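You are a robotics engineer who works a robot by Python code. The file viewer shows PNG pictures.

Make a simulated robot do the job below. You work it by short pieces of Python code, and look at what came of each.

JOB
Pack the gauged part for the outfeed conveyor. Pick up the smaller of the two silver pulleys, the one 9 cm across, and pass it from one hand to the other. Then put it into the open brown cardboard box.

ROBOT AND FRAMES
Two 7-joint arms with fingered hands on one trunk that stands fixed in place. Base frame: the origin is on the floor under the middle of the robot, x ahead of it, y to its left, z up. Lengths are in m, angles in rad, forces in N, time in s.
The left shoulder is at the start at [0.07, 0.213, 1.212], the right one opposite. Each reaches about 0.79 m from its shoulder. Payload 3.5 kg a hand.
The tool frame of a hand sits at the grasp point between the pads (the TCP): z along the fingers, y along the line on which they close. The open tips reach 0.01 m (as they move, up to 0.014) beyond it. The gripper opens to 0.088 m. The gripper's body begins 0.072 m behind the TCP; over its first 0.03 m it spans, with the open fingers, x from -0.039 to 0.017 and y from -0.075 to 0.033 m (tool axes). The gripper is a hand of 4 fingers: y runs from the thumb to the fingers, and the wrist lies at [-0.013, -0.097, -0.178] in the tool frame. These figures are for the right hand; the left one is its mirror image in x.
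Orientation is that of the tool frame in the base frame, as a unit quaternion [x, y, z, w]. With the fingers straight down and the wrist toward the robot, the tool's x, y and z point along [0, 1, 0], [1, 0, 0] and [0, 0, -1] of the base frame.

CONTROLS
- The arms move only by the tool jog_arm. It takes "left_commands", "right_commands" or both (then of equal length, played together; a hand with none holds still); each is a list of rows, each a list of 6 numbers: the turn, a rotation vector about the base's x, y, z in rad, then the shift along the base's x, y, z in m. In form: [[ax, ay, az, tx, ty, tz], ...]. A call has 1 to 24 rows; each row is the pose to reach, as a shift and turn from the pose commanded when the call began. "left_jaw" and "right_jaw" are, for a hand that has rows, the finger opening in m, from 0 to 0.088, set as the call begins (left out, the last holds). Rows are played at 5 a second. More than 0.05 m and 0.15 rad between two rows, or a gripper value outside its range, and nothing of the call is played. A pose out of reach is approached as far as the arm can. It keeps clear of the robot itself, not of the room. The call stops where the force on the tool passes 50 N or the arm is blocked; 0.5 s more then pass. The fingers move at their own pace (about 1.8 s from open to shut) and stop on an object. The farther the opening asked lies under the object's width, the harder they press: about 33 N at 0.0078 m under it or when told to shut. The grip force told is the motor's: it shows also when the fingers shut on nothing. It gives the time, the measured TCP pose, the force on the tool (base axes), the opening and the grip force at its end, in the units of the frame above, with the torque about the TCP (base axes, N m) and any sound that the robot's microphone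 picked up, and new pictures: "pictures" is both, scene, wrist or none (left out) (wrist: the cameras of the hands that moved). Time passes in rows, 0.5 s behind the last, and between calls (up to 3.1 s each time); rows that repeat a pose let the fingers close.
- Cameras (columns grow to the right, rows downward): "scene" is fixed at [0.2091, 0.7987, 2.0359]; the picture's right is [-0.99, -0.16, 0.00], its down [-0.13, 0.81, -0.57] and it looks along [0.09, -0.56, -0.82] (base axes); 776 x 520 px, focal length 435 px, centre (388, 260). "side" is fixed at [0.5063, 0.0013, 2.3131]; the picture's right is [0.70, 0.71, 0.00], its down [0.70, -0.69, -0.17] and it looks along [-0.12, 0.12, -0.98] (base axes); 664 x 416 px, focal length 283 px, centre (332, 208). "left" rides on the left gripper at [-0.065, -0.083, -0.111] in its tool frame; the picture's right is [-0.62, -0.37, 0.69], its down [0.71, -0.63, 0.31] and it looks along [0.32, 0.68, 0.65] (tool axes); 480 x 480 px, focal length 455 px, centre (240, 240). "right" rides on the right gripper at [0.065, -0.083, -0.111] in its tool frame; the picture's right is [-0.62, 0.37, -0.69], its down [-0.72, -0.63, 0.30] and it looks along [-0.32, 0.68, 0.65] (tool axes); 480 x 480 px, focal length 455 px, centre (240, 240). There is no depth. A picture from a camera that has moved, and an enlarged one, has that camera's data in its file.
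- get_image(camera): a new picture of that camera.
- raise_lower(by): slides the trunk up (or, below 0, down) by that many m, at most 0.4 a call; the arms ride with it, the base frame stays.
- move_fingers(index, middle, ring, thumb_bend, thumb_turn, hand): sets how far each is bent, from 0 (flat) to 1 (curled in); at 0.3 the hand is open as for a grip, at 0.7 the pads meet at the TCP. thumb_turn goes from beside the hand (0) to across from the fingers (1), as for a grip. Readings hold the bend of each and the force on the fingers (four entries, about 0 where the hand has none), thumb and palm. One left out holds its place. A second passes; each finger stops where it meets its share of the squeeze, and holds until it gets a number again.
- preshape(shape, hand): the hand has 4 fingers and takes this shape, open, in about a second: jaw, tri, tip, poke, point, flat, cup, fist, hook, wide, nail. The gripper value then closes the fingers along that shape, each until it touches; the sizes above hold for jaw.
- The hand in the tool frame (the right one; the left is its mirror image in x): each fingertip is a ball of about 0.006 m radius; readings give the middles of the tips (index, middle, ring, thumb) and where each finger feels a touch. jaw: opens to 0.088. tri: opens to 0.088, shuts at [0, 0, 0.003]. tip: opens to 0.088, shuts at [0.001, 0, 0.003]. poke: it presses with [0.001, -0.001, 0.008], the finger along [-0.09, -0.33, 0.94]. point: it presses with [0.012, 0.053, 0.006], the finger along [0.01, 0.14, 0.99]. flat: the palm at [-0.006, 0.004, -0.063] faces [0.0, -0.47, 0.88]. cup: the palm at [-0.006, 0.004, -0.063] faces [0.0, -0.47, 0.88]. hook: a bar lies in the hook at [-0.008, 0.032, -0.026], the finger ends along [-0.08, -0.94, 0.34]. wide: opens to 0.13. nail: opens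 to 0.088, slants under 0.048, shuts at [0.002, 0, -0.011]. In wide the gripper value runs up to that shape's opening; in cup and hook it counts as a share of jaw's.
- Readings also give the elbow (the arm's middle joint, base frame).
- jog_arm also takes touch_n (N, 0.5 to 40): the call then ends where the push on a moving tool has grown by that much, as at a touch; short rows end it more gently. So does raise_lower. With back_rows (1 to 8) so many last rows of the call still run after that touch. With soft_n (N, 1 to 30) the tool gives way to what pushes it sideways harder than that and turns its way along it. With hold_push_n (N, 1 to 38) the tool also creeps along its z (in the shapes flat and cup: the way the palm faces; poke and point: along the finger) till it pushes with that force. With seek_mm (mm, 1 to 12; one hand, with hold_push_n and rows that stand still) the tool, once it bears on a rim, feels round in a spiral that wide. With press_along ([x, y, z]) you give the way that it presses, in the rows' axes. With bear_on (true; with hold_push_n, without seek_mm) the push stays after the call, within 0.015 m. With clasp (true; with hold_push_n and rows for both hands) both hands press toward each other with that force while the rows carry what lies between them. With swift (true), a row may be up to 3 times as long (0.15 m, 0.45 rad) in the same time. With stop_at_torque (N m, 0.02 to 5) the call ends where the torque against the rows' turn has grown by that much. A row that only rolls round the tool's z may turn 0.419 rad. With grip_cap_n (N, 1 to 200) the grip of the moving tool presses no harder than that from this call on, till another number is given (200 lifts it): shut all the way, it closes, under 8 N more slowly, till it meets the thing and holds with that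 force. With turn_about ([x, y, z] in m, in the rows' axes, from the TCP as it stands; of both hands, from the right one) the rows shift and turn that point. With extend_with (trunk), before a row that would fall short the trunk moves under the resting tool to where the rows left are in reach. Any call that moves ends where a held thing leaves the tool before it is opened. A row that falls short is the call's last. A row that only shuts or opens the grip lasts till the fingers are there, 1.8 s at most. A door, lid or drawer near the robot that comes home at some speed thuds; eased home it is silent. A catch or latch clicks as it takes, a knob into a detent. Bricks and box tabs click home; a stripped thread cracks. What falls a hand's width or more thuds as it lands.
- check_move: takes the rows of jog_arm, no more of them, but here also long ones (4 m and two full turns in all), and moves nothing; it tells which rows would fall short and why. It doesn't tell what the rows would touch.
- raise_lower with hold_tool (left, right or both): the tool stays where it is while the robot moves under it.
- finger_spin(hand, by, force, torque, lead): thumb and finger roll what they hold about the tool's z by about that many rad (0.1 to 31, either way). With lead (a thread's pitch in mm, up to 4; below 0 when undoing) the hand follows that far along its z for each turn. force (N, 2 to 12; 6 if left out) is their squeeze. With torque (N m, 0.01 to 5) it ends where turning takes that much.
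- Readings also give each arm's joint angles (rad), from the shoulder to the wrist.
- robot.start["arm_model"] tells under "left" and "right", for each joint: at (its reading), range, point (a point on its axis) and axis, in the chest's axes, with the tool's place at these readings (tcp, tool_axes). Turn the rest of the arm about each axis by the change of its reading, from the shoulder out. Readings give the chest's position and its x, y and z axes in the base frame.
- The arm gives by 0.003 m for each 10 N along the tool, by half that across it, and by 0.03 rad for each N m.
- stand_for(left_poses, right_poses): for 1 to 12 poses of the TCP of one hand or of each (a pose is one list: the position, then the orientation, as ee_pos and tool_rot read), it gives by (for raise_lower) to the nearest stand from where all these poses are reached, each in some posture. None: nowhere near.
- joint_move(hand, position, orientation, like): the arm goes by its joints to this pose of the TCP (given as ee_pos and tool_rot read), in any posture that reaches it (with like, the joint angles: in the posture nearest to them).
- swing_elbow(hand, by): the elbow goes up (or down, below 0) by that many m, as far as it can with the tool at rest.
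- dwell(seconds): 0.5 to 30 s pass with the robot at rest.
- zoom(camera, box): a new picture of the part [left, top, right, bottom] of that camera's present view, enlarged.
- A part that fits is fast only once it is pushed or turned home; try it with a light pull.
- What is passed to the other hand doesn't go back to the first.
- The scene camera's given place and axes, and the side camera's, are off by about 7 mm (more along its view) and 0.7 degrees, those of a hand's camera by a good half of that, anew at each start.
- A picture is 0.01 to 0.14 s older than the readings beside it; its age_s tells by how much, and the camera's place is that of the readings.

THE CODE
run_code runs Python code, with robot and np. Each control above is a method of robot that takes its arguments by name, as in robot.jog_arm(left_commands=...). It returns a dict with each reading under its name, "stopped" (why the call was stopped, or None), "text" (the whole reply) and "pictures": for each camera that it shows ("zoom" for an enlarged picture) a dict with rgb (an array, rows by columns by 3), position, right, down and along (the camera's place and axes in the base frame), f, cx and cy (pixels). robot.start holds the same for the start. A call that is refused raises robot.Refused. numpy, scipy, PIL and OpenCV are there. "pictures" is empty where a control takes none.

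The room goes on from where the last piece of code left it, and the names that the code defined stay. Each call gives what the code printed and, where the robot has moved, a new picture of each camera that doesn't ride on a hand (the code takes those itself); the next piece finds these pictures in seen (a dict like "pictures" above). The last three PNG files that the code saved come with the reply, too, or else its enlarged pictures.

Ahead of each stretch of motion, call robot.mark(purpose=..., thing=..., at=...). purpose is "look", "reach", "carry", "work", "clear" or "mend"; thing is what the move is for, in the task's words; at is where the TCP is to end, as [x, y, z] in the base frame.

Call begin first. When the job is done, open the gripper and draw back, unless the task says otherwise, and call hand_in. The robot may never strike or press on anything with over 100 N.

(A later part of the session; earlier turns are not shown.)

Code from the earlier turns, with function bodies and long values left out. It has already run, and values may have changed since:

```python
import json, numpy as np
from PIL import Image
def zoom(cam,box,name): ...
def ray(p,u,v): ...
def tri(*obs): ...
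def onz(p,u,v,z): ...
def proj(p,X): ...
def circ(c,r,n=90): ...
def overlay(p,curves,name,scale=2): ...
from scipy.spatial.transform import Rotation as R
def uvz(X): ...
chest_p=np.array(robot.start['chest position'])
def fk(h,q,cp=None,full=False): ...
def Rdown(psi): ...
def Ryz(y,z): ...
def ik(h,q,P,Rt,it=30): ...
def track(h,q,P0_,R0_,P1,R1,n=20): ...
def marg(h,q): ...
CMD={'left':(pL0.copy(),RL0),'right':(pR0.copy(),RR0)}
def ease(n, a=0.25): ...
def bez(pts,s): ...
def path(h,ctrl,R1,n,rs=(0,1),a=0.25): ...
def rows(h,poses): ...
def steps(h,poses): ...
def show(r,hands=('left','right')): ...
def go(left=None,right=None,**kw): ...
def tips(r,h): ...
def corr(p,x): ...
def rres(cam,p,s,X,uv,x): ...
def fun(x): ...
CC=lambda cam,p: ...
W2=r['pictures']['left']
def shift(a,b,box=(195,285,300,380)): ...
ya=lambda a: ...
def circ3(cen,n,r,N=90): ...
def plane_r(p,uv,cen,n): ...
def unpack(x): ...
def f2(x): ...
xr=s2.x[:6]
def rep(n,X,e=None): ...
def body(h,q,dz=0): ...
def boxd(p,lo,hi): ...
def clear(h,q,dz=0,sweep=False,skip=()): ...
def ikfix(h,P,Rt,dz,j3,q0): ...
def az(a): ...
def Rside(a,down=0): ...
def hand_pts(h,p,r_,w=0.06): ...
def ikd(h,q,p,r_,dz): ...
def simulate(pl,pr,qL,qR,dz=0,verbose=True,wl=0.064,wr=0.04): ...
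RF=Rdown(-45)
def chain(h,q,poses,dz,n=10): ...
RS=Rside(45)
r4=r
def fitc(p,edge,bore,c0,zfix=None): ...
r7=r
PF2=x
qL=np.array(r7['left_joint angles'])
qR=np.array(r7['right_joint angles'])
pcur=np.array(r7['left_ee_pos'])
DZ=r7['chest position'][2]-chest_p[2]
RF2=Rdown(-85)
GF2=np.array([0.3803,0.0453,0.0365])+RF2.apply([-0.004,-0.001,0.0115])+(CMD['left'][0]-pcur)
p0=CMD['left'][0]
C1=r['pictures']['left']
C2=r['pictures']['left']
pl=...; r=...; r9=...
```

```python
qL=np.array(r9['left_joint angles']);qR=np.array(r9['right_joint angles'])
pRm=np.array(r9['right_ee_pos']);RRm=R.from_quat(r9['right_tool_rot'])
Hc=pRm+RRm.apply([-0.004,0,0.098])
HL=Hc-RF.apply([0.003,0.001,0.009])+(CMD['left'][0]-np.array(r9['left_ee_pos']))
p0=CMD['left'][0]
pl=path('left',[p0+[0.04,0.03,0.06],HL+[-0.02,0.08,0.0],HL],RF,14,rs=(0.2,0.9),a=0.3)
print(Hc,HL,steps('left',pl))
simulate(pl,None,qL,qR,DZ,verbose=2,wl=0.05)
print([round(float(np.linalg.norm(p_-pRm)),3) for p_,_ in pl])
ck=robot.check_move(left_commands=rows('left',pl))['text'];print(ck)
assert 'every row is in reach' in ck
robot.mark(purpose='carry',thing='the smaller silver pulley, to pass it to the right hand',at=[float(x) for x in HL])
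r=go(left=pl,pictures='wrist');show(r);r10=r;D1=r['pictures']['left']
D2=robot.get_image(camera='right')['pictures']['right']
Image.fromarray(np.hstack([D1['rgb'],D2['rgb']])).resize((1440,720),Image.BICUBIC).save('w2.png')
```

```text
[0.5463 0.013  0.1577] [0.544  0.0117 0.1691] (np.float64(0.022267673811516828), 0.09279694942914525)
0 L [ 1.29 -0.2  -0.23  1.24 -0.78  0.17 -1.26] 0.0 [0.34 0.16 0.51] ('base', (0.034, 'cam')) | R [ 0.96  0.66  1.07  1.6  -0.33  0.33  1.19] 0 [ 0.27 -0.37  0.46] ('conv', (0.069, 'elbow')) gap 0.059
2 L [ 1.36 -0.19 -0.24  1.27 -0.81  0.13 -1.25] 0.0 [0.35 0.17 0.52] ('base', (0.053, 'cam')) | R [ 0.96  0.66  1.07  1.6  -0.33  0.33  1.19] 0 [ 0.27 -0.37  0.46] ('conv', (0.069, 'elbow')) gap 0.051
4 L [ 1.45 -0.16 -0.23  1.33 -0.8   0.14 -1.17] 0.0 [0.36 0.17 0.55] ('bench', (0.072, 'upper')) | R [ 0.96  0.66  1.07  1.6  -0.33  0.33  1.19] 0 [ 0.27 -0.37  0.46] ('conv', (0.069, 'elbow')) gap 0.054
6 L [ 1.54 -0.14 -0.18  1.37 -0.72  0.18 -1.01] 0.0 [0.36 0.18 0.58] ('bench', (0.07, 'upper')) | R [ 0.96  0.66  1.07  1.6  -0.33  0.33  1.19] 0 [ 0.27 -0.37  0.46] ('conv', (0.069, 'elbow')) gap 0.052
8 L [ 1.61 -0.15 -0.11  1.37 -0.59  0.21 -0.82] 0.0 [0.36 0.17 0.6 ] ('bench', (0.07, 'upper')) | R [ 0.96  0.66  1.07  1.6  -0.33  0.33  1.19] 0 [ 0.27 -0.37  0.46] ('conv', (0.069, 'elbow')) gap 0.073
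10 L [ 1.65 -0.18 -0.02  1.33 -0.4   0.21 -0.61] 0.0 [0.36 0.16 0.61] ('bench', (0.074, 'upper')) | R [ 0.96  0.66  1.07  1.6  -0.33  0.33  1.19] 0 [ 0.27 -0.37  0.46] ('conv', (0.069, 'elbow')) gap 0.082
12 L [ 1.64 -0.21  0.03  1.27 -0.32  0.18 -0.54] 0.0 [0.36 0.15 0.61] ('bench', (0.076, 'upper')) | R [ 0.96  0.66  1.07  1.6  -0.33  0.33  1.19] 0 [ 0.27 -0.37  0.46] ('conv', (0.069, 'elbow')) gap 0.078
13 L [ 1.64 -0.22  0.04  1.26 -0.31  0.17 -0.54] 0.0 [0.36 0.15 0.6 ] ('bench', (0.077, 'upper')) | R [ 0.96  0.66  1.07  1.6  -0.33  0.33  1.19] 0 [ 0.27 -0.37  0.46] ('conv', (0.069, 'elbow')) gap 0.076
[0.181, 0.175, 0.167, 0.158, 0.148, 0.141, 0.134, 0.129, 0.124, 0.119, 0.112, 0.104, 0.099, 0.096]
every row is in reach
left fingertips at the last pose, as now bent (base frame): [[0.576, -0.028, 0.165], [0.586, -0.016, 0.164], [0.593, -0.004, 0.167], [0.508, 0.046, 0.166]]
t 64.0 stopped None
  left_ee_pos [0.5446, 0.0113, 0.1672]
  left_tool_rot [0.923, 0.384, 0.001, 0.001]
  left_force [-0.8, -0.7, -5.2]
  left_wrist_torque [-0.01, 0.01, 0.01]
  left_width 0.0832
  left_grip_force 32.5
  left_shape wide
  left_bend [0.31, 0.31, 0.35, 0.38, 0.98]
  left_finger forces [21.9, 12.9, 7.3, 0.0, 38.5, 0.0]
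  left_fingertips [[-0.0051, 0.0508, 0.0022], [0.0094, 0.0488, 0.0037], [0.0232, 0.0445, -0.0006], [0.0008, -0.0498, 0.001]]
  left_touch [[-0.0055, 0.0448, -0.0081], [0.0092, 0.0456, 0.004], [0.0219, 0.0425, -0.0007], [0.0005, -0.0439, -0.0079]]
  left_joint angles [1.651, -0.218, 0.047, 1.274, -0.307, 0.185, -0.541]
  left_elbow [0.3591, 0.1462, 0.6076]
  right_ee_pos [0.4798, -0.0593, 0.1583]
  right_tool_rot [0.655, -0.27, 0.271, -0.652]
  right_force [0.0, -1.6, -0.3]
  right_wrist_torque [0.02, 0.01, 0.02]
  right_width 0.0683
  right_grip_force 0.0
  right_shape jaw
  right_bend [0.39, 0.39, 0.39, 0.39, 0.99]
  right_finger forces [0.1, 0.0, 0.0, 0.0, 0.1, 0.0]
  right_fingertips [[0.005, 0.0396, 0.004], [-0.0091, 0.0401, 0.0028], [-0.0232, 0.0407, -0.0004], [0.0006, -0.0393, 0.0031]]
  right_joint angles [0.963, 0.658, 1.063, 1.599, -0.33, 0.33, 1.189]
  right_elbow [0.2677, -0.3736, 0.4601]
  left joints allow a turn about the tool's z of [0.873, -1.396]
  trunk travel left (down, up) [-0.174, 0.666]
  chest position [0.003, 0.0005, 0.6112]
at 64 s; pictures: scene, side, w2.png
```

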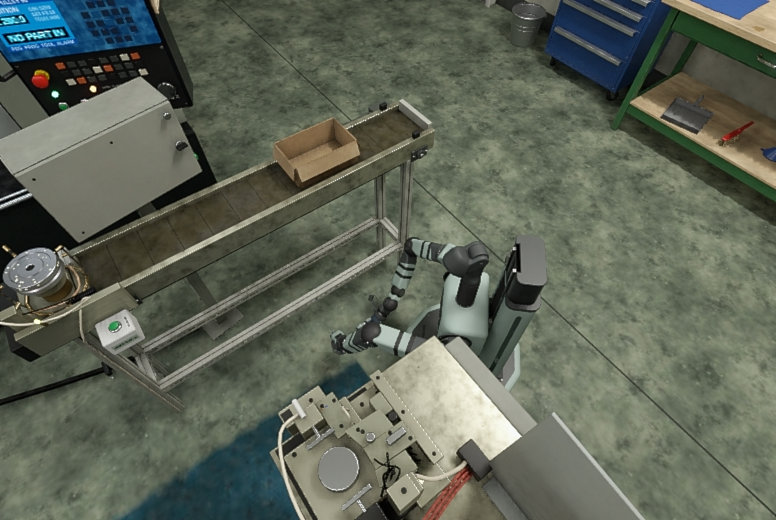

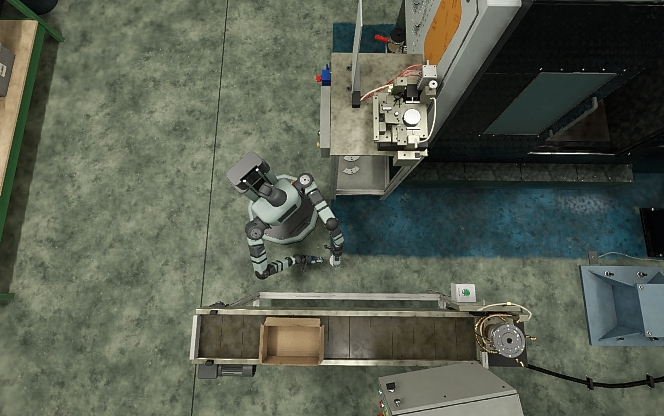

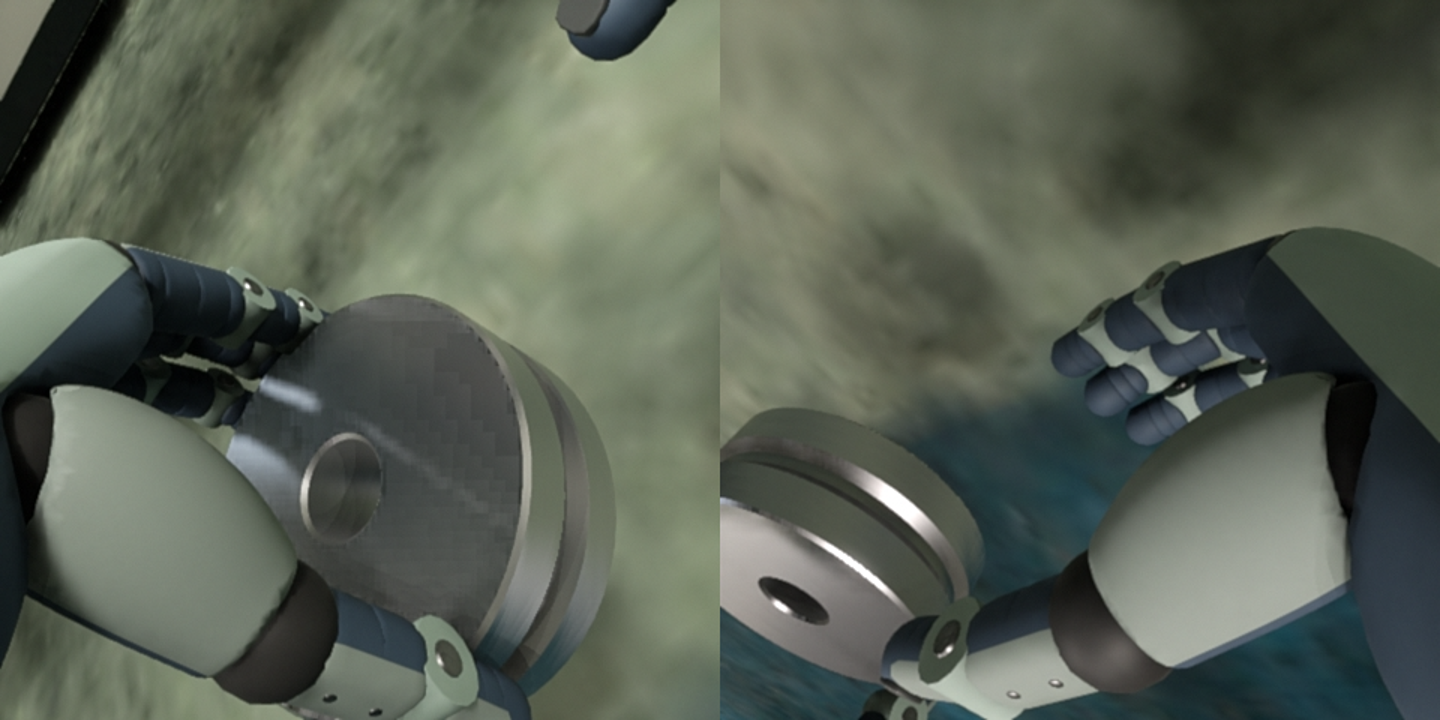

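```python
pLm=np.array(r10['left_ee_pos']);RLm=R.from_quat(r10['left_tool_rot']);pRm=np.array(r10['right_ee_pos']);RRm=R.from_quat(r10['right_tool_rot'])
d1=CC('left',D1);d2=corr(D2,xr)
top,e=tri((d1,342/1.5,487/1.5),(d2,(794-720)/1.5,600/1.5));print(top,e,'left tool',RLm.inv().apply(top-pLm),'right tool',RRm.inv().apply(top-pRm))
cur=[(circ(top-[0,0,0.001],0.0447),(255,0,0)),(circ(top,0.0115),(255,0,0)),(circ(top-[0,0,0.035],0.0447),(0,255,0))]
overlay(d1,cur+[([t],(255,255,0)) for t in list(tips(r10,'left'))+list(tips(r10,'right'))],'oL',2)
overlay(d2,cur+[([t],(255,255,0)) for t in list(tips(r10,'left'))+list(tips(r10,'right'))],'oR',2)
mid=top-[0,0,0.018];m_t=RRm.inv().apply(mid-pRm);print('mid in right tool',m_t)
GR=CMD['right'][0]+RRm.apply(m_t-np.array([-0.004,0,0.021]))
pr=path('right',[GR],RS,8,a=0.4)
print(robot.check_move(right_commands=rows('right',pr))['text'])
simulate(None,pr,np.array(r10['left_joint angles']),np.array(r10['right_joint angles']),DZ,verbose=4,wl=0.05)
```

```text
[0.5483 0.0143 0.1747] [6.709492485683565e-05, 6.709492485681081e-05] left tool [ 0.0048  0.0006 -0.0075] right tool [-0.0035 -0.0168  0.1004]
mid in right tool [-0.0035  0.0012  0.1005]
every row is in reach
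right fingertips at the last pose, as now bent (base frame): [[0.544, -0.004, 0.116], [0.533, 0.005, 0.116], [0.521, 0.013, 0.115], [0.54, -0.001, 0.196]]
0 L [ 1.65 -0.22  0.05  1.27 -0.31  0.18 -0.54] 0 [0.36 0.15 0.61] ('bench', (0.077, 'upper')) | R [ 0.96  0.64  1.07  1.58 -0.32  0.32  1.2 ] 0.0 [ 0.27 -0.37  0.46] ('conv', (0.07, 'elbow')) gap 0.074
4 L [ 1.65 -0.22  0.05  1.27 -0.31  0.18 -0.54] 0 [0.36 0.15 0.61] ('bench', (0.077, 'upper')) | R [ 0.98  0.51  1.12  1.43 -0.23  0.3   1.28] 0.0 [ 0.29 -0.33  0.45] ('conv', (0.082, 'elbow')) gap 0.035
7 L [ 1.65 -0.22  0.05  1.27 -0.31  0.18 -0.54] 0 [0.36 0.15 0.61] ('bench', (0.077, 'upper')) | R [ 0.98  0.44  1.14  1.34 -0.19  0.28  1.32] 0.0 [ 0.3  -0.31  0.45] ('conv', (0.09, 'elbow')) gap 0.021
at 64 s; pictures: scene, side, oL.png, oR.png
```

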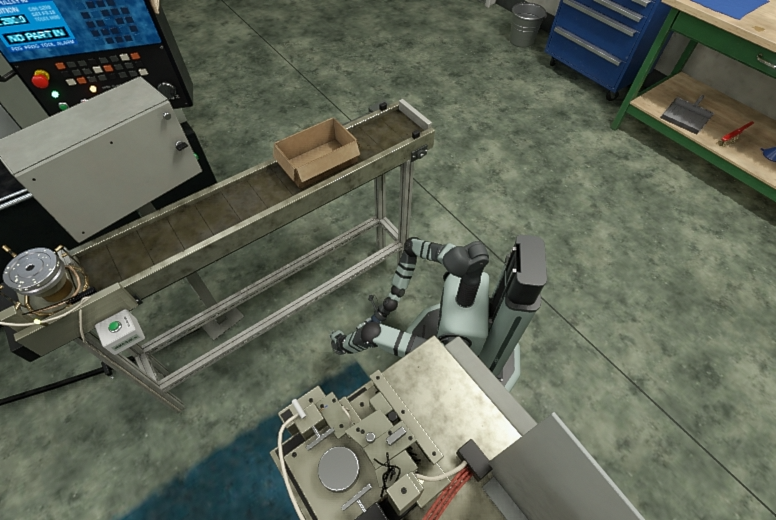

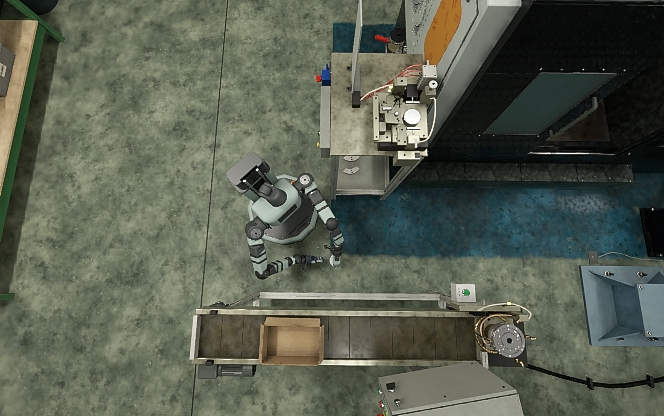

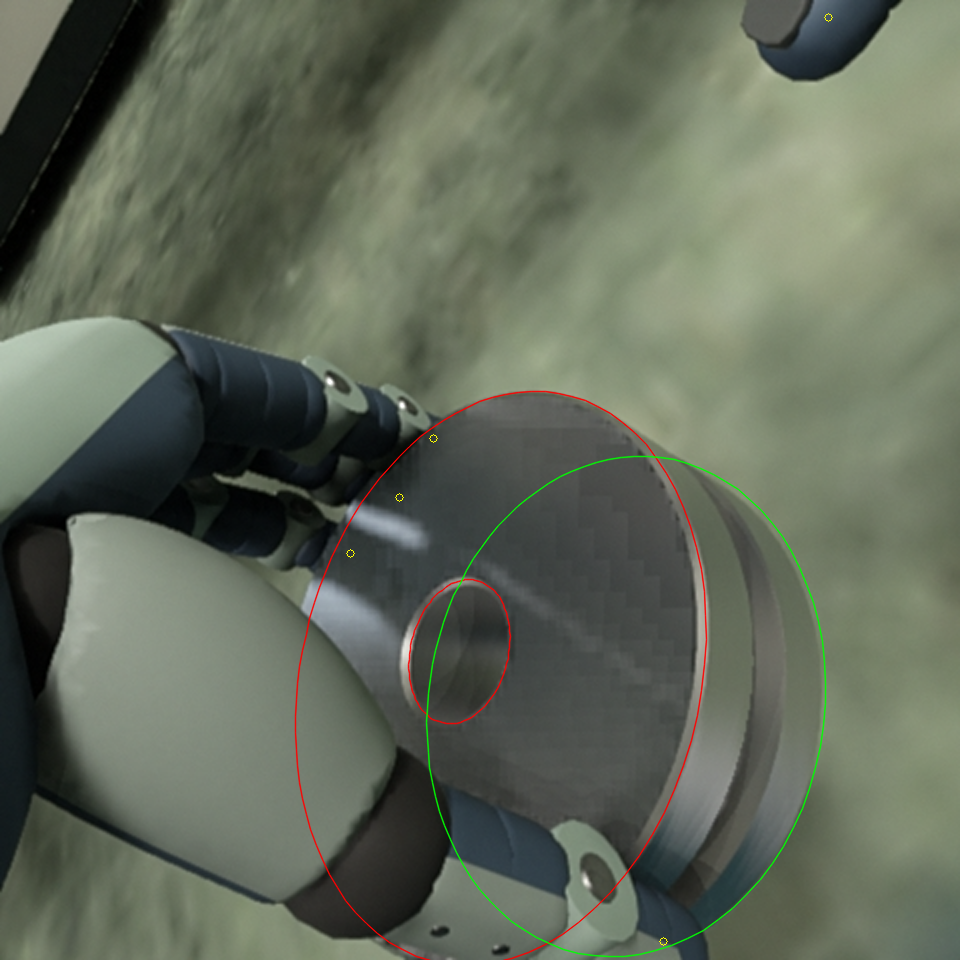

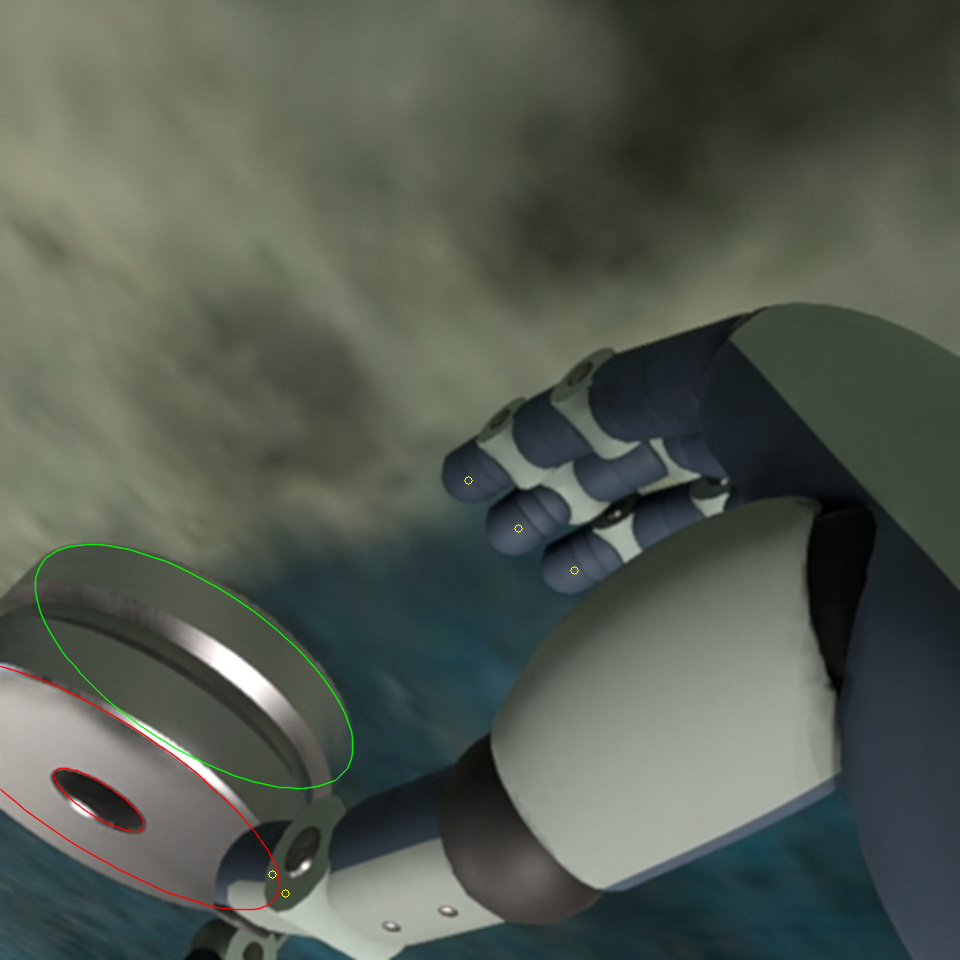

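```python
GR=CMD['right'][0]+RRm.apply(m_t-np.array([-0.004,0,0.022]))
pr=path('right',[GR],RS,8,a=0.4)
robot.mark(purpose='reach',thing='the smaller silver pulley in the left hand',at=[float(x) for x in GR])
r=go(right=pr,pictures='wrist');show(r);E1=r['pictures']['right'];r11=r
d2=corr(E1,xr)
overlay(d2,cur+[([t],(255,255,0)) for t in list(tips(r,'left'))+list(tips(r,'right'))],'oR',2)
print(R.from_quat(r['right_tool_rot']).inv().apply(mid-r['right_ee_pos']))
if not r['stopped'] and max(r['right_finger forces'])<1 and r['left_grip_force']>20 and r['left_force'][2]<-3.5:
    r=go(right=[CMD['right']]*4,right_jaw=0.0,pictures='wrist');show(r);r12=r
    E2=r['pictures']['right'];E3=robot.get_image(camera='left')['pictures']['left']
    Image.fromarray(np.hstack([E3['rgb'],E2['rgb']])).resize((1440,720),Image.BICUBIC).save('w2.png')
```

```text
t 66.5 stopped None
  left_ee_pos [0.5439, 0.012, 0.1655]
  left_tool_rot [0.923, 0.384, 0.001, 0.001]
  left_force [0.6, 0.6, -5.8]
  left_wrist_torque [-0.04, 0.08, -0.01]
  left_width 0.0832
  left_grip_force 33.0
  left_shape wide
  left_bend [0.31, 0.31, 0.35, 0.38, 0.97]
  left_finger forces [21.5, 12.0, 6.8, 0.1, 36.4, 0.1]
  left_fingertips [[-0.0051, 0.0508, 0.0022], [0.0093, 0.0482, 0.004], [0.0232, 0.0445, -0.0006], [-0.0003, -0.0499, 0.0004]]
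  left_touch [[-0.0047, 0.0444, -0.0079], [0.01, 0.0451, 0.0045], [0.0219, 0.0421, 0.0002], [-0.0003, -0.0446, -0.0065]]
  left_joint angles [1.649, -0.218, 0.047, 1.272, -0.307, 0.185, -0.541]
  left_elbow [0.3591, 0.1462, 0.6076]
  right_ee_pos [0.5368, -0.0041, 0.1561]
  right_tool_rot [0.654, -0.271, 0.271, -0.652]
  right_force [-0.1, -0.1, 0.7]
  right_wrist_torque [-0.02, 0.01, 0.01]
  right_width 0.0683
  right_grip_force 0.1
  right_shape jaw
  right_bend [0.39, 0.39, 0.39, 0.39, 0.99]
  right_finger forces [0.0, 0.0, 0.0, 0.0, 0.0, 0.0]
  right_fingertips [[0.005, 0.0396, 0.004], [-0.0091, 0.0401, 0.0028], [-0.0232, 0.0407, -0.0004], [0.0006, -0.0393, 0.0031]]
  right_joint angles [0.991, 0.443, 1.136, 1.349, -0.194, 0.29, 1.319]
  right_elbow [0.2944, -0.3178, 0.4486]
  right joints allow a turn about the tool's z of [1.396, -1.571]
  trunk travel left (down, up) [-0.174, 0.666]
  chest position [0.0026, 0.0004, 0.6115]
[-0.0049 -0.0007  0.0211]
t 69.3 stopped None
  left_ee_pos [0.5437, 0.0123, 0.1656]
  left_tool_rot [0.924, 0.384, -0.002, -0.002]
  left_force [-0.2, 1.4, -4.5]
  left_mean force [-0.15, 0.06, -4.87]
  left_wrist_torque [0.1, 0.14, -0.03]
  left_width 0.0835
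  left_grip_force 32.9
  left_shape wide
  left_bend [0.31, 0.31, 0.35, 0.38, 0.97]
  left_finger forces [20.5, 13.2, 6.0, 0.0, 38.3, 0.0]
  left_fingertips [[-0.0051, 0.0508, 0.0022], [0.0093, 0.0482, 0.004], [0.0227, 0.0442, 0.0007], [-0.0003, -0.0499, 0.0004]]
  left_touch [[-0.0051, 0.0445, -0.0087], [0.0093, 0.0447, 0.0038], [0.0223, 0.0425, 0.0004], [0.0001, -0.0451, -0.0075]]
  left_joint angles [1.651, -0.22, 0.047, 1.269, -0.304, 0.173, -0.538]
  left_elbow [0.3591, 0.1462, 0.6076]
  right_ee_pos [0.5373, -0.0044, 0.156]
  right_tool_rot [0.655, -0.269, 0.273, -0.651]
  right_force [0.6, -0.1, -0.1]
  right_mean force [0.22, -0.26, 0.08]
  right_wrist_torque [-0.11, -0.13, -0.04]
  right_width 0.0236
  right_grip_force 32.8
  right_shape jaw
  right_bend [0.57, 0.57, 0.57, 0.58, 1.0]
  right_finger forces [19.4, 10.7, 4.0, 0.1, 31.8, 0.1]
  right_fingertips [[0.0005, 0.0201, 0.0021], [-0.0087, 0.0195, 0.0034], [-0.023, 0.0194, 0.0006], [-0.0002, -0.0221, 0.0018]]
  right_touch [[0.001, 0.0169, 0.0039], [-0.0097, 0.0174, 0.0033], [-0.0229, 0.0168, 0.0], [-0.001, -0.0184, 0.0019]]
  right_joint angles [0.991, 0.442, 1.134, 1.347, -0.195, 0.295, 1.316]
  right_elbow [0.2976, -0.3143, 0.45]
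  right joints allow a turn about the tool's z of [1.396, -1.571]
  trunk travel left (down, up) [-0.174, 0.666]
  chest position [0.0026, 0.0004, 0.6115]
at 69 s; pictures: scene, side, oR.png, w2.png
```

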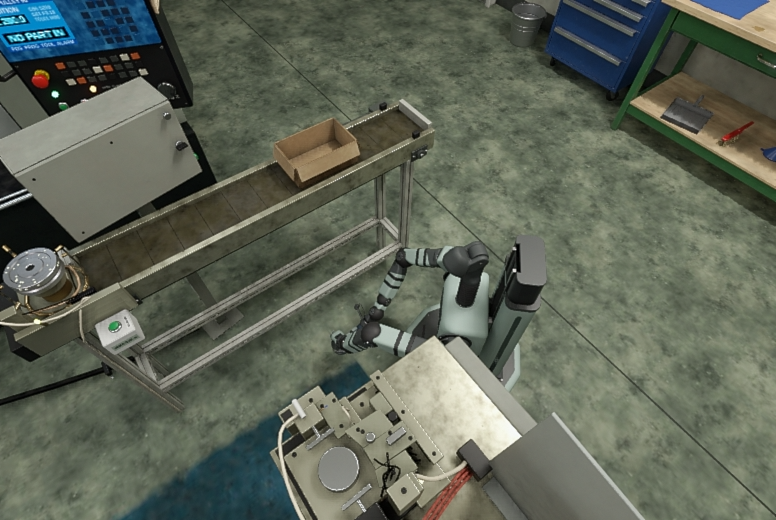

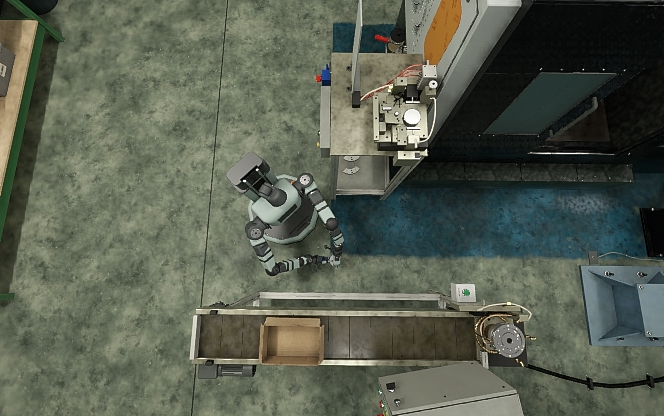

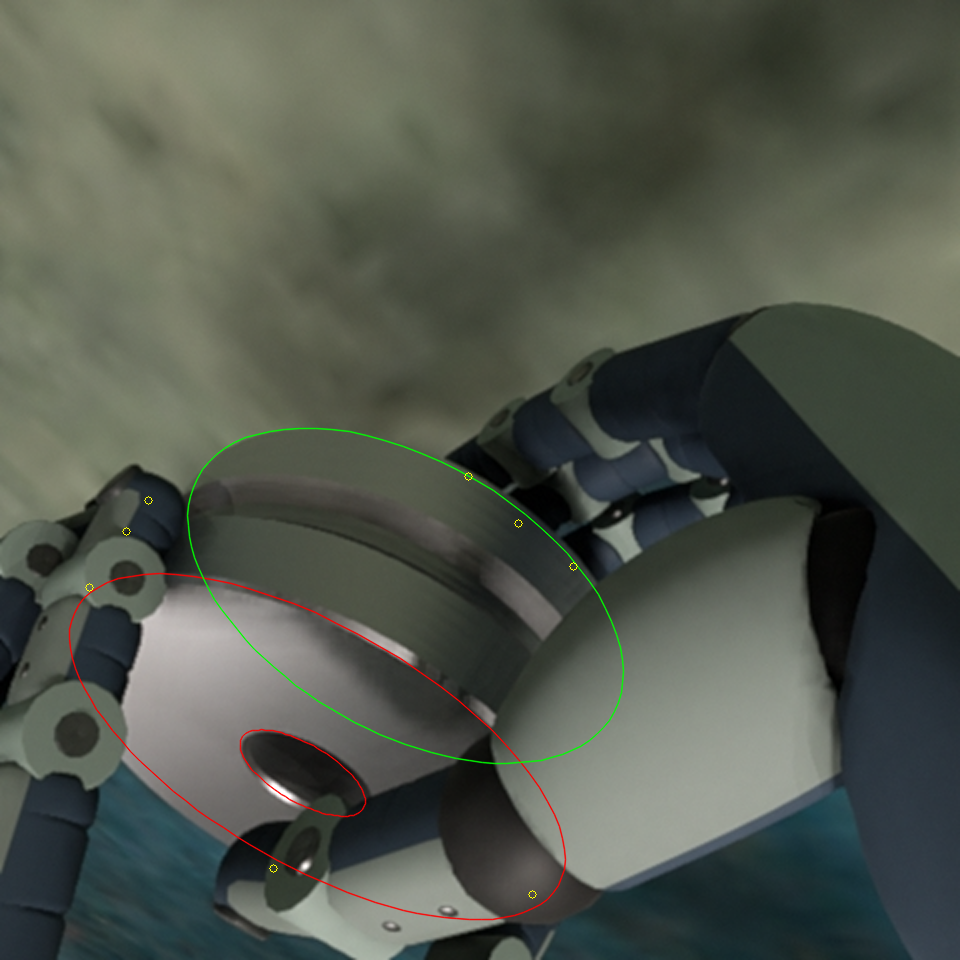

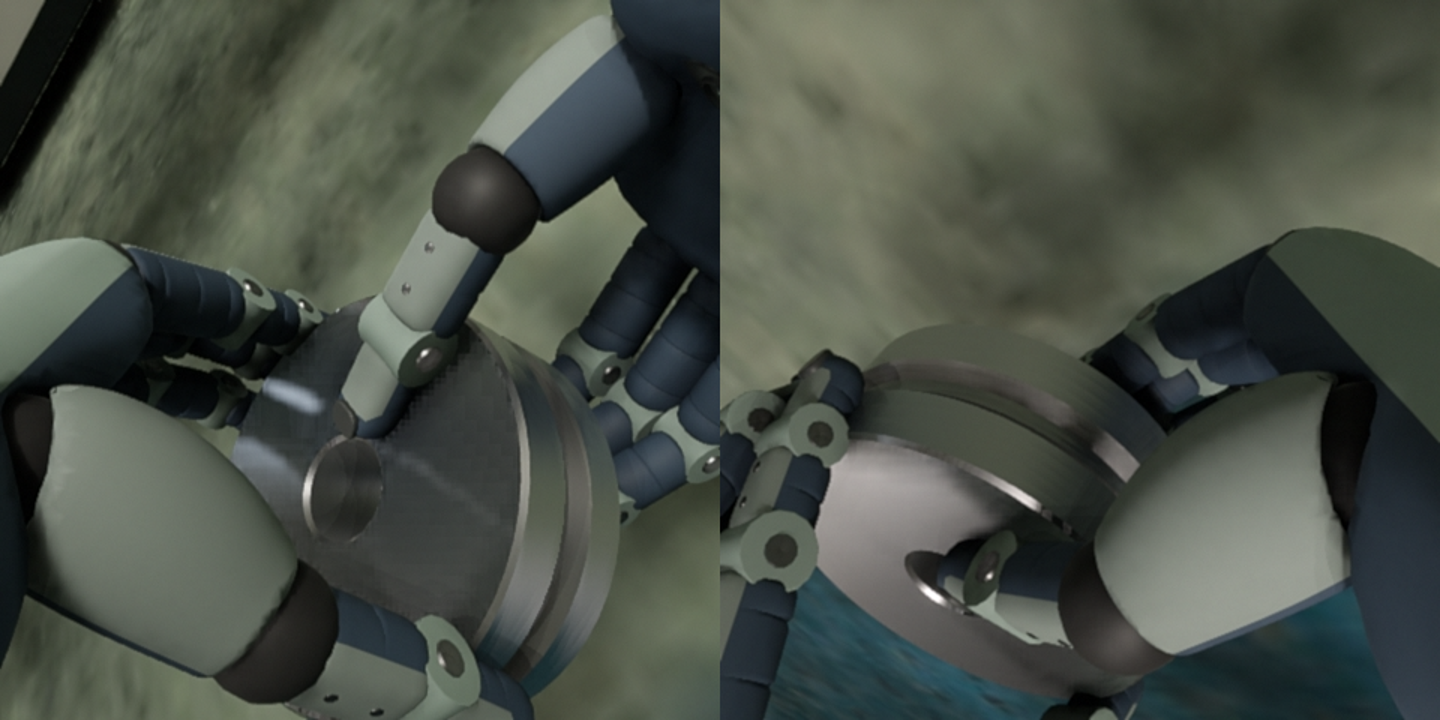

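```python
p0=CMD['left'][0]
LB=np.array([0.47,0.13,0.27])
pl=[CMD['left']]+path('left',[p0+[0,0,0.09],p0+[-0.02,0.03,0.11],LB],RF,10,a=0.3)
print(steps('left',pl))
q1,q2=simulate(pl,None,np.array(r12['left_joint angles']),np.array(r12['right_joint angles']),DZ,verbose=2,wl=0.062,wr=0.024)
print(clear('left',q1,sweep=True),clear('right',q2,sweep=True))
ck=robot.check_move(left_commands=rows('left',pl))['text'];print(ck)
assert 'every row is in reach' in ck and clear('left',q1,sweep=True,skip=('sh',))['strip'][0]>0.035
robot.mark(purpose='clear',thing='the smaller silver pulley, now in the right hand',at=[float(x) for x in LB])
r=go(left=pl,left_jaw=0.112);show(r);r13=r
E4=robot.get_image(camera='right')['pictures']['right']
Image.fromarray(np.hstack([E2['rgb'],E4['rgb']])).resize((1440,720),Image.BICUBIC).save('w2.png')
print(clear('left',np.array(r['left_joint angles']),sweep=True),clear('right',np.array(r['right_joint angles']),sweep=True))
```

```text
(np.float64(0.02708569336293687), 0.0)
0 L [ 1.64 -0.22  0.05  1.26 -0.31  0.17 -0.54] 0.0 [0.36 0.15 0.6 ] ('bench', (0.077, 'upper')) | R [ 0.99  0.44  1.13  1.35 -0.2   0.3   1.32] 0 [ 0.3  -0.32  0.45] ('conv', (0.089, 'elbow')) gap 0.033
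2 L [ 1.73 -0.22  0.06  1.34 -0.31  0.17 -0.53] 0.0 [0.36 0.15 0.63] ('bench', (0.077, 'upper')) | R [ 0.99  0.44  1.13  1.35 -0.2   0.3   1.32] 0 [ 0.3  -0.32  0.45] ('conv', (0.089, 'elbow')) gap 0.04
4 L [ 1.91 -0.2   0.06  1.53 -0.35  0.19 -0.54] 0.0 [0.35 0.15 0.68] ('bench', (0.076, 'upper')) | R [ 0.99  0.44  1.13  1.35 -0.2   0.3   1.32] 0 [ 0.3  -0.32  0.45] ('conv', (0.089, 'elbow')) gap 0.057
6 L [ 2.02 -0.13  0.01  1.74 -0.43  0.24 -0.64] 0.0 [0.35 0.17 0.72] ('bench', (0.07, 'upper')) | R [ 0.99  0.44  1.13  1.35 -0.2   0.3   1.32] 0 [ 0.3  -0.32  0.45] ('conv', (0.089, 'elbow')) gap 0.074
8 L [ 2.06 -0.05 -0.07  1.88 -0.54  0.29 -0.79] 0.0 [0.34 0.2  0.73] ('bench', (0.063, 'upper')) | R [ 0.99  0.44  1.13  1.35 -0.2   0.3   1.32] 0 [ 0.3  -0.32  0.45] ('conv', (0.089, 'elbow')) gap 0.096
10 L [ 2.06 -0.   -0.11  1.93 -0.58  0.31 -0.87] 0.0 [0.34 0.22 0.73] ('bench', (0.059, 'upper')) | R [ 0.99  0.44  1.13  1.35 -0.2   0.3   1.32] 0 [ 0.3  -0.32  0.45] ('conv', (0.089, 'elbow')) gap 0.111
{'bench': (0.059, 'upper'), 'strip': (0.021, 'sh'), 'gauge': (0.14, 'elbow'), 'conv': (0.3, 'hand'), 'base': (0.671, 'hand')} {'bench': (0.451, 'wrist'), 'strip': (0.442, 'sh'), 'gauge': (0.451, 'hand'), 'conv': (0.089, 'elbow'), 'base': (0.497, 'hand')}
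every row is in reach
left fingertips at the last pose, as now bent (base frame): [[0.502, 0.091, 0.266], [0.511, 0.102, 0.264], [0.519, 0.114, 0.267], [0.435, 0.165, 0.266]]
Traceback (most recent call last):
  File "code42", line 9, in <module>
    assert 'every row is in reach' in ck and clear('left',q1,sweep=True,skip=('sh',))['strip'][0]>0.035
           ^^^^^^^^^^^^^^^^^^^^^^^^^^^^^^^^^^^^^^^^^^^^^^^^^^^^^^^^^^^^^^^^^^^^^^^^^^^^^^^^^^^^^^^^^^^^
AssertionError
at 69 s; pictures: scene, side
```

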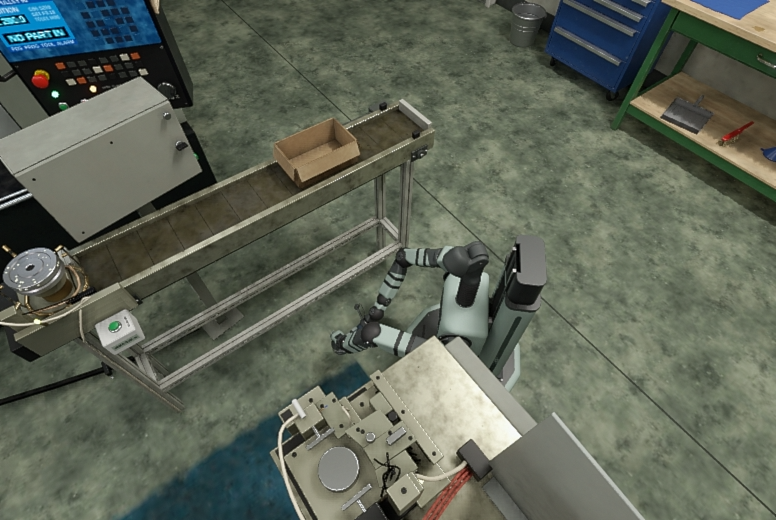

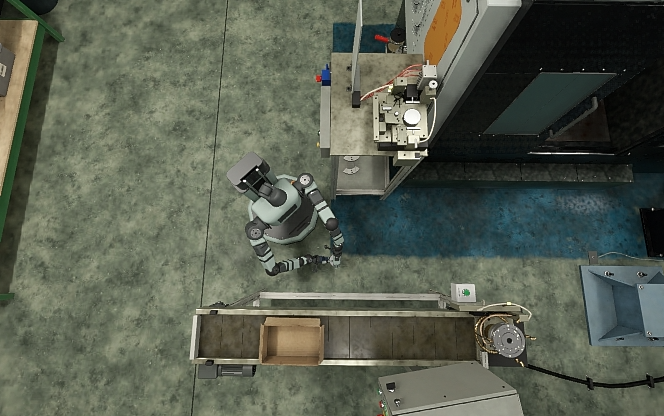

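```python
qL=np.array(r12['left_joint angles']);qR=np.array(r12['right_joint angles'])
for LB in ([0.62,0.09,0.24],[0.6,0.07,0.25],[0.56,0.08,0.26],[0.63,0.11,0.2]):
    LB=np.array(LB)
    pl=[CMD['left']]+path('left',[p0+[0,0,0.08],LB],RF,8,a=0.3)
    q1,q2=simulate(pl,None,qL,qR,DZ,verbose=20,wl=0.062,wr=0.024)
    print(LB,clear('left',q1,sweep=True,skip=('sh',)))
print('was on the way down',clear('left',np.array(r4['left_joint angles']),sweep=True,skip=('sh',)))
```

```text
0 L [ 1.64 -0.22  0.05  1.26 -0.31  0.17 -0.54] 0.0 [0.36 0.15 0.6 ] ('bench', (0.077, 'upper')) | R [ 0.99  0.44  1.13  1.35 -0.2   0.3   1.32] 0 [ 0.3  -0.32  0.45] ('conv', (0.089, 'elbow')) gap 0.033
8 L [ 1.72 -0.04 -0.02  1.08 -0.45 -0.12 -0.56] 0.0 [0.37 0.2  0.63] ('bench', (0.061, 'upper')) | R [ 0.99  0.44  1.13  1.35 -0.2   0.3   1.32] 0 [ 0.3  -0.32  0.45] ('conv', (0.089, 'elbow')) gap 0.128
[0.62 0.09 0.24] {'bench': (0.061, 'upper'), 'strip': (0.042, 'upper'), 'gauge': (0.151, 'upper'), 'conv': (0.166, 'hand'), 'base': (0.7, 'hand')}
0 L [ 1.64 -0.22  0.05  1.26 -0.31  0.17 -0.54] 0.0 [0.36 0.15 0.6 ] ('bench', (0.077, 'upper')) | R [ 0.99  0.44  1.13  1.35 -0.2   0.3   1.32] 0 [ 0.3  -0.32  0.45] ('conv', (0.089, 'elbow')) gap 0.033
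8 L [ 1.81 -0.09 -0.    1.23 -0.42 -0.04 -0.56] 0.0 [0.36 0.19 0.65] ('bench', (0.066, 'upper')) | R [ 0.99  0.44  1.13  1.35 -0.2   0.3   1.32] 0 [ 0.3  -0.32  0.45] ('conv', (0.089, 'elbow')) gap 0.11
[0.6  0.07 0.25] {'bench': (0.066, 'upper'), 'strip': (0.045, 'upper'), 'gauge': (0.163, 'upper'), 'conv': (0.166, 'hand'), 'base': (0.698, 'hand')}
0 L [ 1.64 -0.22  0.05  1.26 -0.31  0.17 -0.54] 0.0 [0.36 0.15 0.6 ] ('bench', (0.077, 'upper')) | R [ 0.99  0.44  1.13  1.35 -0.2   0.3   1.32] 0 [ 0.3  -0.32  0.45] ('conv', (0.089, 'elbow')) gap 0.033
8 L [ 1.92 -0.09 -0.02  1.49 -0.45  0.09 -0.62] 0.0 [0.36 0.19 0.69] ('bench', (0.066, 'upper')) | R [ 0.99  0.44  1.13  1.35 -0.2   0.3   1.32] 0 [ 0.3  -0.32  0.45] ('conv', (0.089, 'elbow')) gap 0.091
[0.56 0.08 0.26] {'bench': (0.066, 'upper'), 'strip': (0.043, 'upper'), 'gauge': (0.162, 'upper'), 'conv': (0.201, 'hand'), 'base': (0.69, 'hand')}
0 L [ 1.64 -0.22  0.05  1.26 -0.31  0.17 -0.54] 0.0 [0.36 0.15 0.6 ] ('bench', (0.077, 'upper')) | R [ 0.99  0.44  1.13  1.35 -0.2   0.3   1.32] 0 [ 0.3  -0.32  0.45] ('conv', (0.089, 'elbow')) gap 0.033
8 L [ 1.55  0.   -0.02  0.85 -0.47 -0.18 -0.57] 0.0 [0.36 0.21 0.58] ('bench', (0.057, 'upper')) | R [ 0.99  0.44  1.13  1.35 -0.2   0.3   1.32] 0 [ 0.3  -0.32  0.45] ('conv', (0.089, 'elbow')) gap 0.135
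[0.63 0.11 0.2 ] {'bench': (0.057, 'upper'), 'strip': (0.039, 'upper'), 'gauge': (0.14, 'upper'), 'conv': (0.172, 'hand'), 'base': (0.672, 'hand')}
was on the way down {'bench': (0.073, 'upper'), 'strip': (0.052, 'upper'), 'gauge': (0.177, 'upper'), 'conv': (0.312, 'hand'), 'base': (0.499, 'hand')}
at 69 s; pictures: none, as the robot has not moved
```

```python
LB=np.array([0.6,0.07,0.25])
pl=[CMD['left']]+path('left',[p0+[0,0,0.075],LB],RF,8,a=0.3)
ck=robot.check_move(left_commands=rows('left',pl))['text'];print(ck)
assert 'every row is in reach' in ck
robot.mark(purpose='clear',thing='the smaller silver pulley, now in the right hand',at=[float(x) for x in LB])
r=go(left=pl,left_jaw=0.112);show(r);r13=r
E4=robot.get_image(camera='right')['pictures']['right']
Image.fromarray(np.hstack([E2['rgb'],E4['rgb']])).resize((1440,720),Image.BICUBIC).save('w2.png')
print(clear('left',np.array(r['left_joint angles']),sweep=True,skip=('sh',)),clear('right',np.array(r['right_joint angles']),sweep=True))
```

```text
every row is in reach
left fingertips at the last pose, as now bent (base frame): [[0.632, 0.031, 0.246], [0.641, 0.042, 0.244], [0.649, 0.054, 0.247], [0.565, 0.105, 0.246]]
t 72.5 stopped None
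  left_ee_pos [0.6023, 0.0701, 0.247]
  left_tool_rot [0.924, 0.383, -0.001, 0.0]
  left_force [0.0, 0.9, -0.5]
  left_wrist_torque [0.02, -0.02, 0.0]
  left_width 0.1115
  left_grip_force 0.0
  left_shape wide
  left_bend [0.21, 0.22, 0.21, 0.0, 1.0]
  left_finger forces [0.1, 0.0, 0.0, 0.1, 0.0, 0.0]
  left_fingertips [[-0.0053, 0.062, -0.0049], [0.0089, 0.0622, -0.0043], [0.0224, 0.0613, -0.0063], [0.0007, -0.062, -0.0064]]
  left_joint angles [1.812, -0.091, -0.005, 1.234, -0.421, -0.038, -0.557]
  left_elbow [0.3586, 0.1863, 0.6526]
  right_ee_pos [0.5372, -0.0041, 0.1556]
  right_tool_rot [0.656, -0.271, 0.27, -0.65]
  right_force [0.1, -0.4, 0.0]
  right_wrist_torque [-0.1, 0.05, 0.01]
  right_width 0.023
  right_grip_force 33.0
  right_shape jaw
  right_bend [0.57, 0.57, 0.57, 0.55, 1.0]
  right_finger forces [20.0, 12.5, 4.7, 0.1, 31.8, 0.1]
  right_fingertips [[0.0076, 0.0187, 0.0038], [-0.008, 0.0198, 0.0046], [-0.0236, 0.0215, -0.0001], [0.0015, -0.0219, 0.0019]]
  right_touch [[0.0084, 0.0163, 0.0041], [-0.0086, 0.0166, 0.004], [-0.0232, 0.0176, -0.0002], [0.0006, -0.0184, 0.0027]]
  right_joint angles [0.993, 0.442, 1.136, 1.347, -0.188, 0.291, 1.321]
  right_elbow [0.2963, -0.3138, 0.4505]
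  left joints allow a turn about the tool's z of [0.698, -1.571]
  trunk travel left (down, up) [-0.174, 0.666]
  chest position [0.0027, 0.0006, 0.6115]
{'bench': (0.066, 'upper'), 'strip': (0.045, 'upper'), 'gauge': (0.163, 'upper'), 'conv': (0.165, 'hand'), 'base': (0.701, 'hand')} {'bench': (0.451, 'wrist'), 'strip': (0.442, 'sh'), 'gauge': (0.451, 'hand'), 'conv': (0.088, 'elbow'), 'base': (0.498, 'hand')}
at 73 s; pictures: scene, side, w2.png
```

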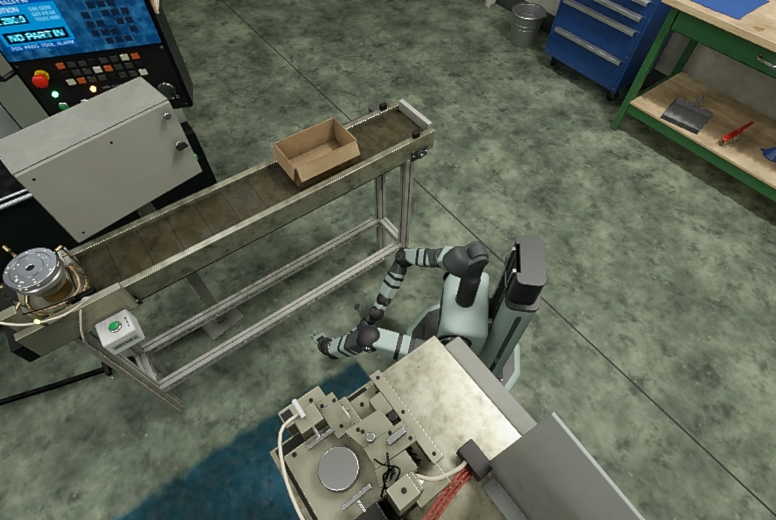

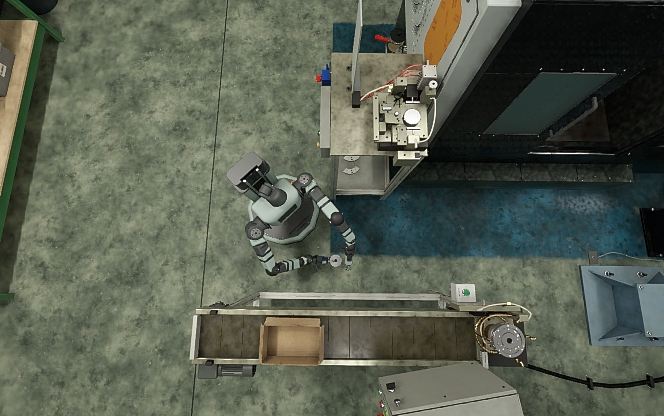

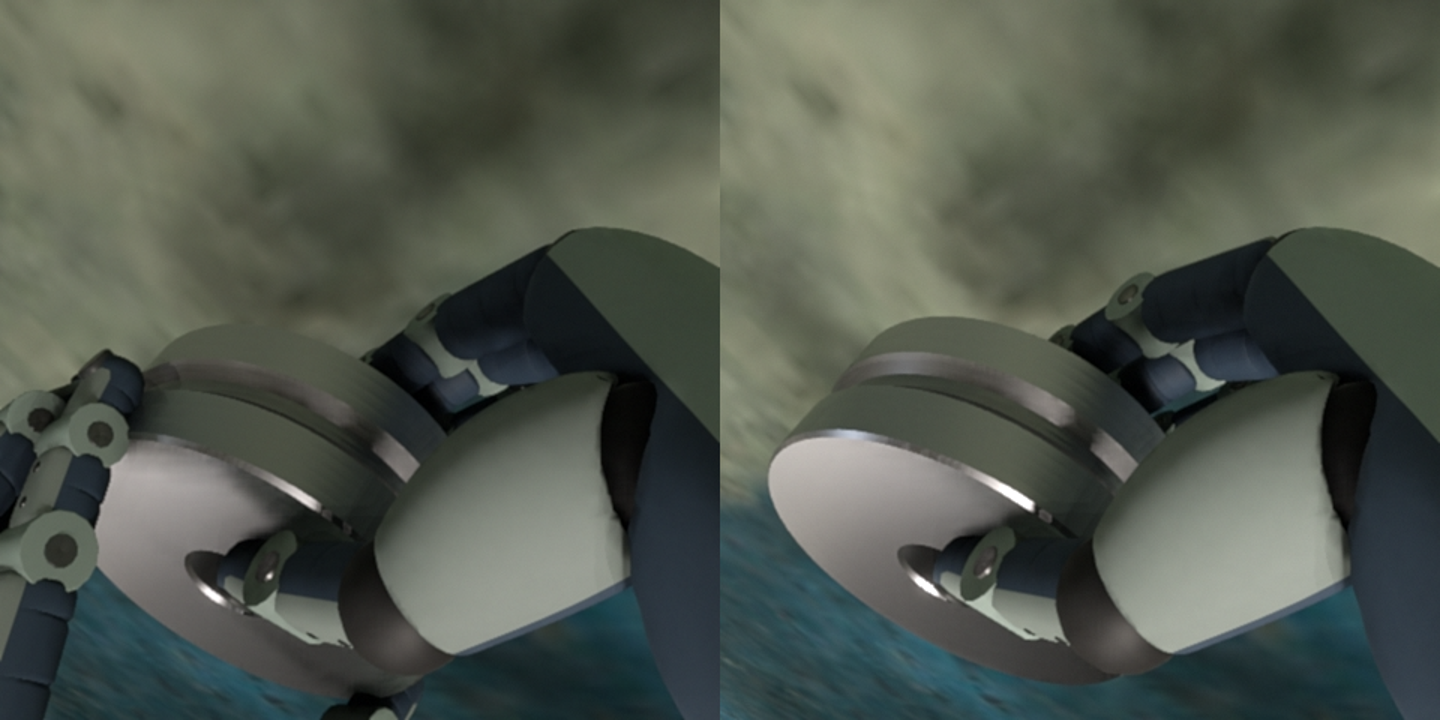

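```python
r=robot.dwell(seconds=0.5);show(r,('right',));r14=r
E5=robot.get_image(camera='right')['pictures']['right']
print(shift(E4,E5,(60,240,200,420)),shift(E2,E4,(110,240,220,400)))
zoom('side',[310,240,360,280],'d_h5')
```

```text
t 73.0 stopped None
  right_ee_pos [0.5372, -0.0042, 0.1556]
  right_tool_rot [0.655, -0.271, 0.27, -0.651]
  right_force [0.5, 0.3, -0.1]
  right_mean force [-0.02, -0.05, -0.09]
  right_wrist_torque [-0.1, 0.02, -0.01]
  right_width 0.0234
  right_grip_force 32.9
  right_shape jaw
  right_bend [0.56, 0.58, 0.6, 0.56, 0.98]
  right_finger forces [23.2, 11.0, 1.6, 0.0, 29.0, 0.0]
  right_fingertips [[0.0009, 0.0206, 0.0028], [-0.0102, 0.0191, 0.0036], [-0.0226, 0.0181, -0.0011], [0.0054, -0.0212, 0.0029]]
  right_touch [[0.0011, 0.0187, 0.0032], [-0.0089, 0.0165, 0.0036], [-0.0216, 0.0129, -0.0005], [0.0037, -0.0183, 0.0026]]
  right_joint angles [0.993, 0.442, 1.136, 1.347, -0.188, 0.291, 1.321]
  right_elbow [0.2963, -0.3138, 0.4505]
  trunk travel left (down, up) [-0.174, 0.666]
  chest position [0.0027, 0.0005, 0.6115]
(array([ -7.65, -11.35]), 0.24) (array([-2.65, -1.45]), 0.56)
d_h5 (416, 664, 3) {'position': array([0.5063, 0.0013, 2.3131]), 'right': array([0.6991, 0.715 , 0.    ]), 'down': array([ 0.7042, -0.6886, -0.1729]), 'along': array([-0.1236,  0.1209, -0.9849]), 'f': 2947.2, 'cx': 300.8, 'cy': -332.8, 'age_s': 0.024}
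at 73 s; pictures: scene, side, d_h5.png
```

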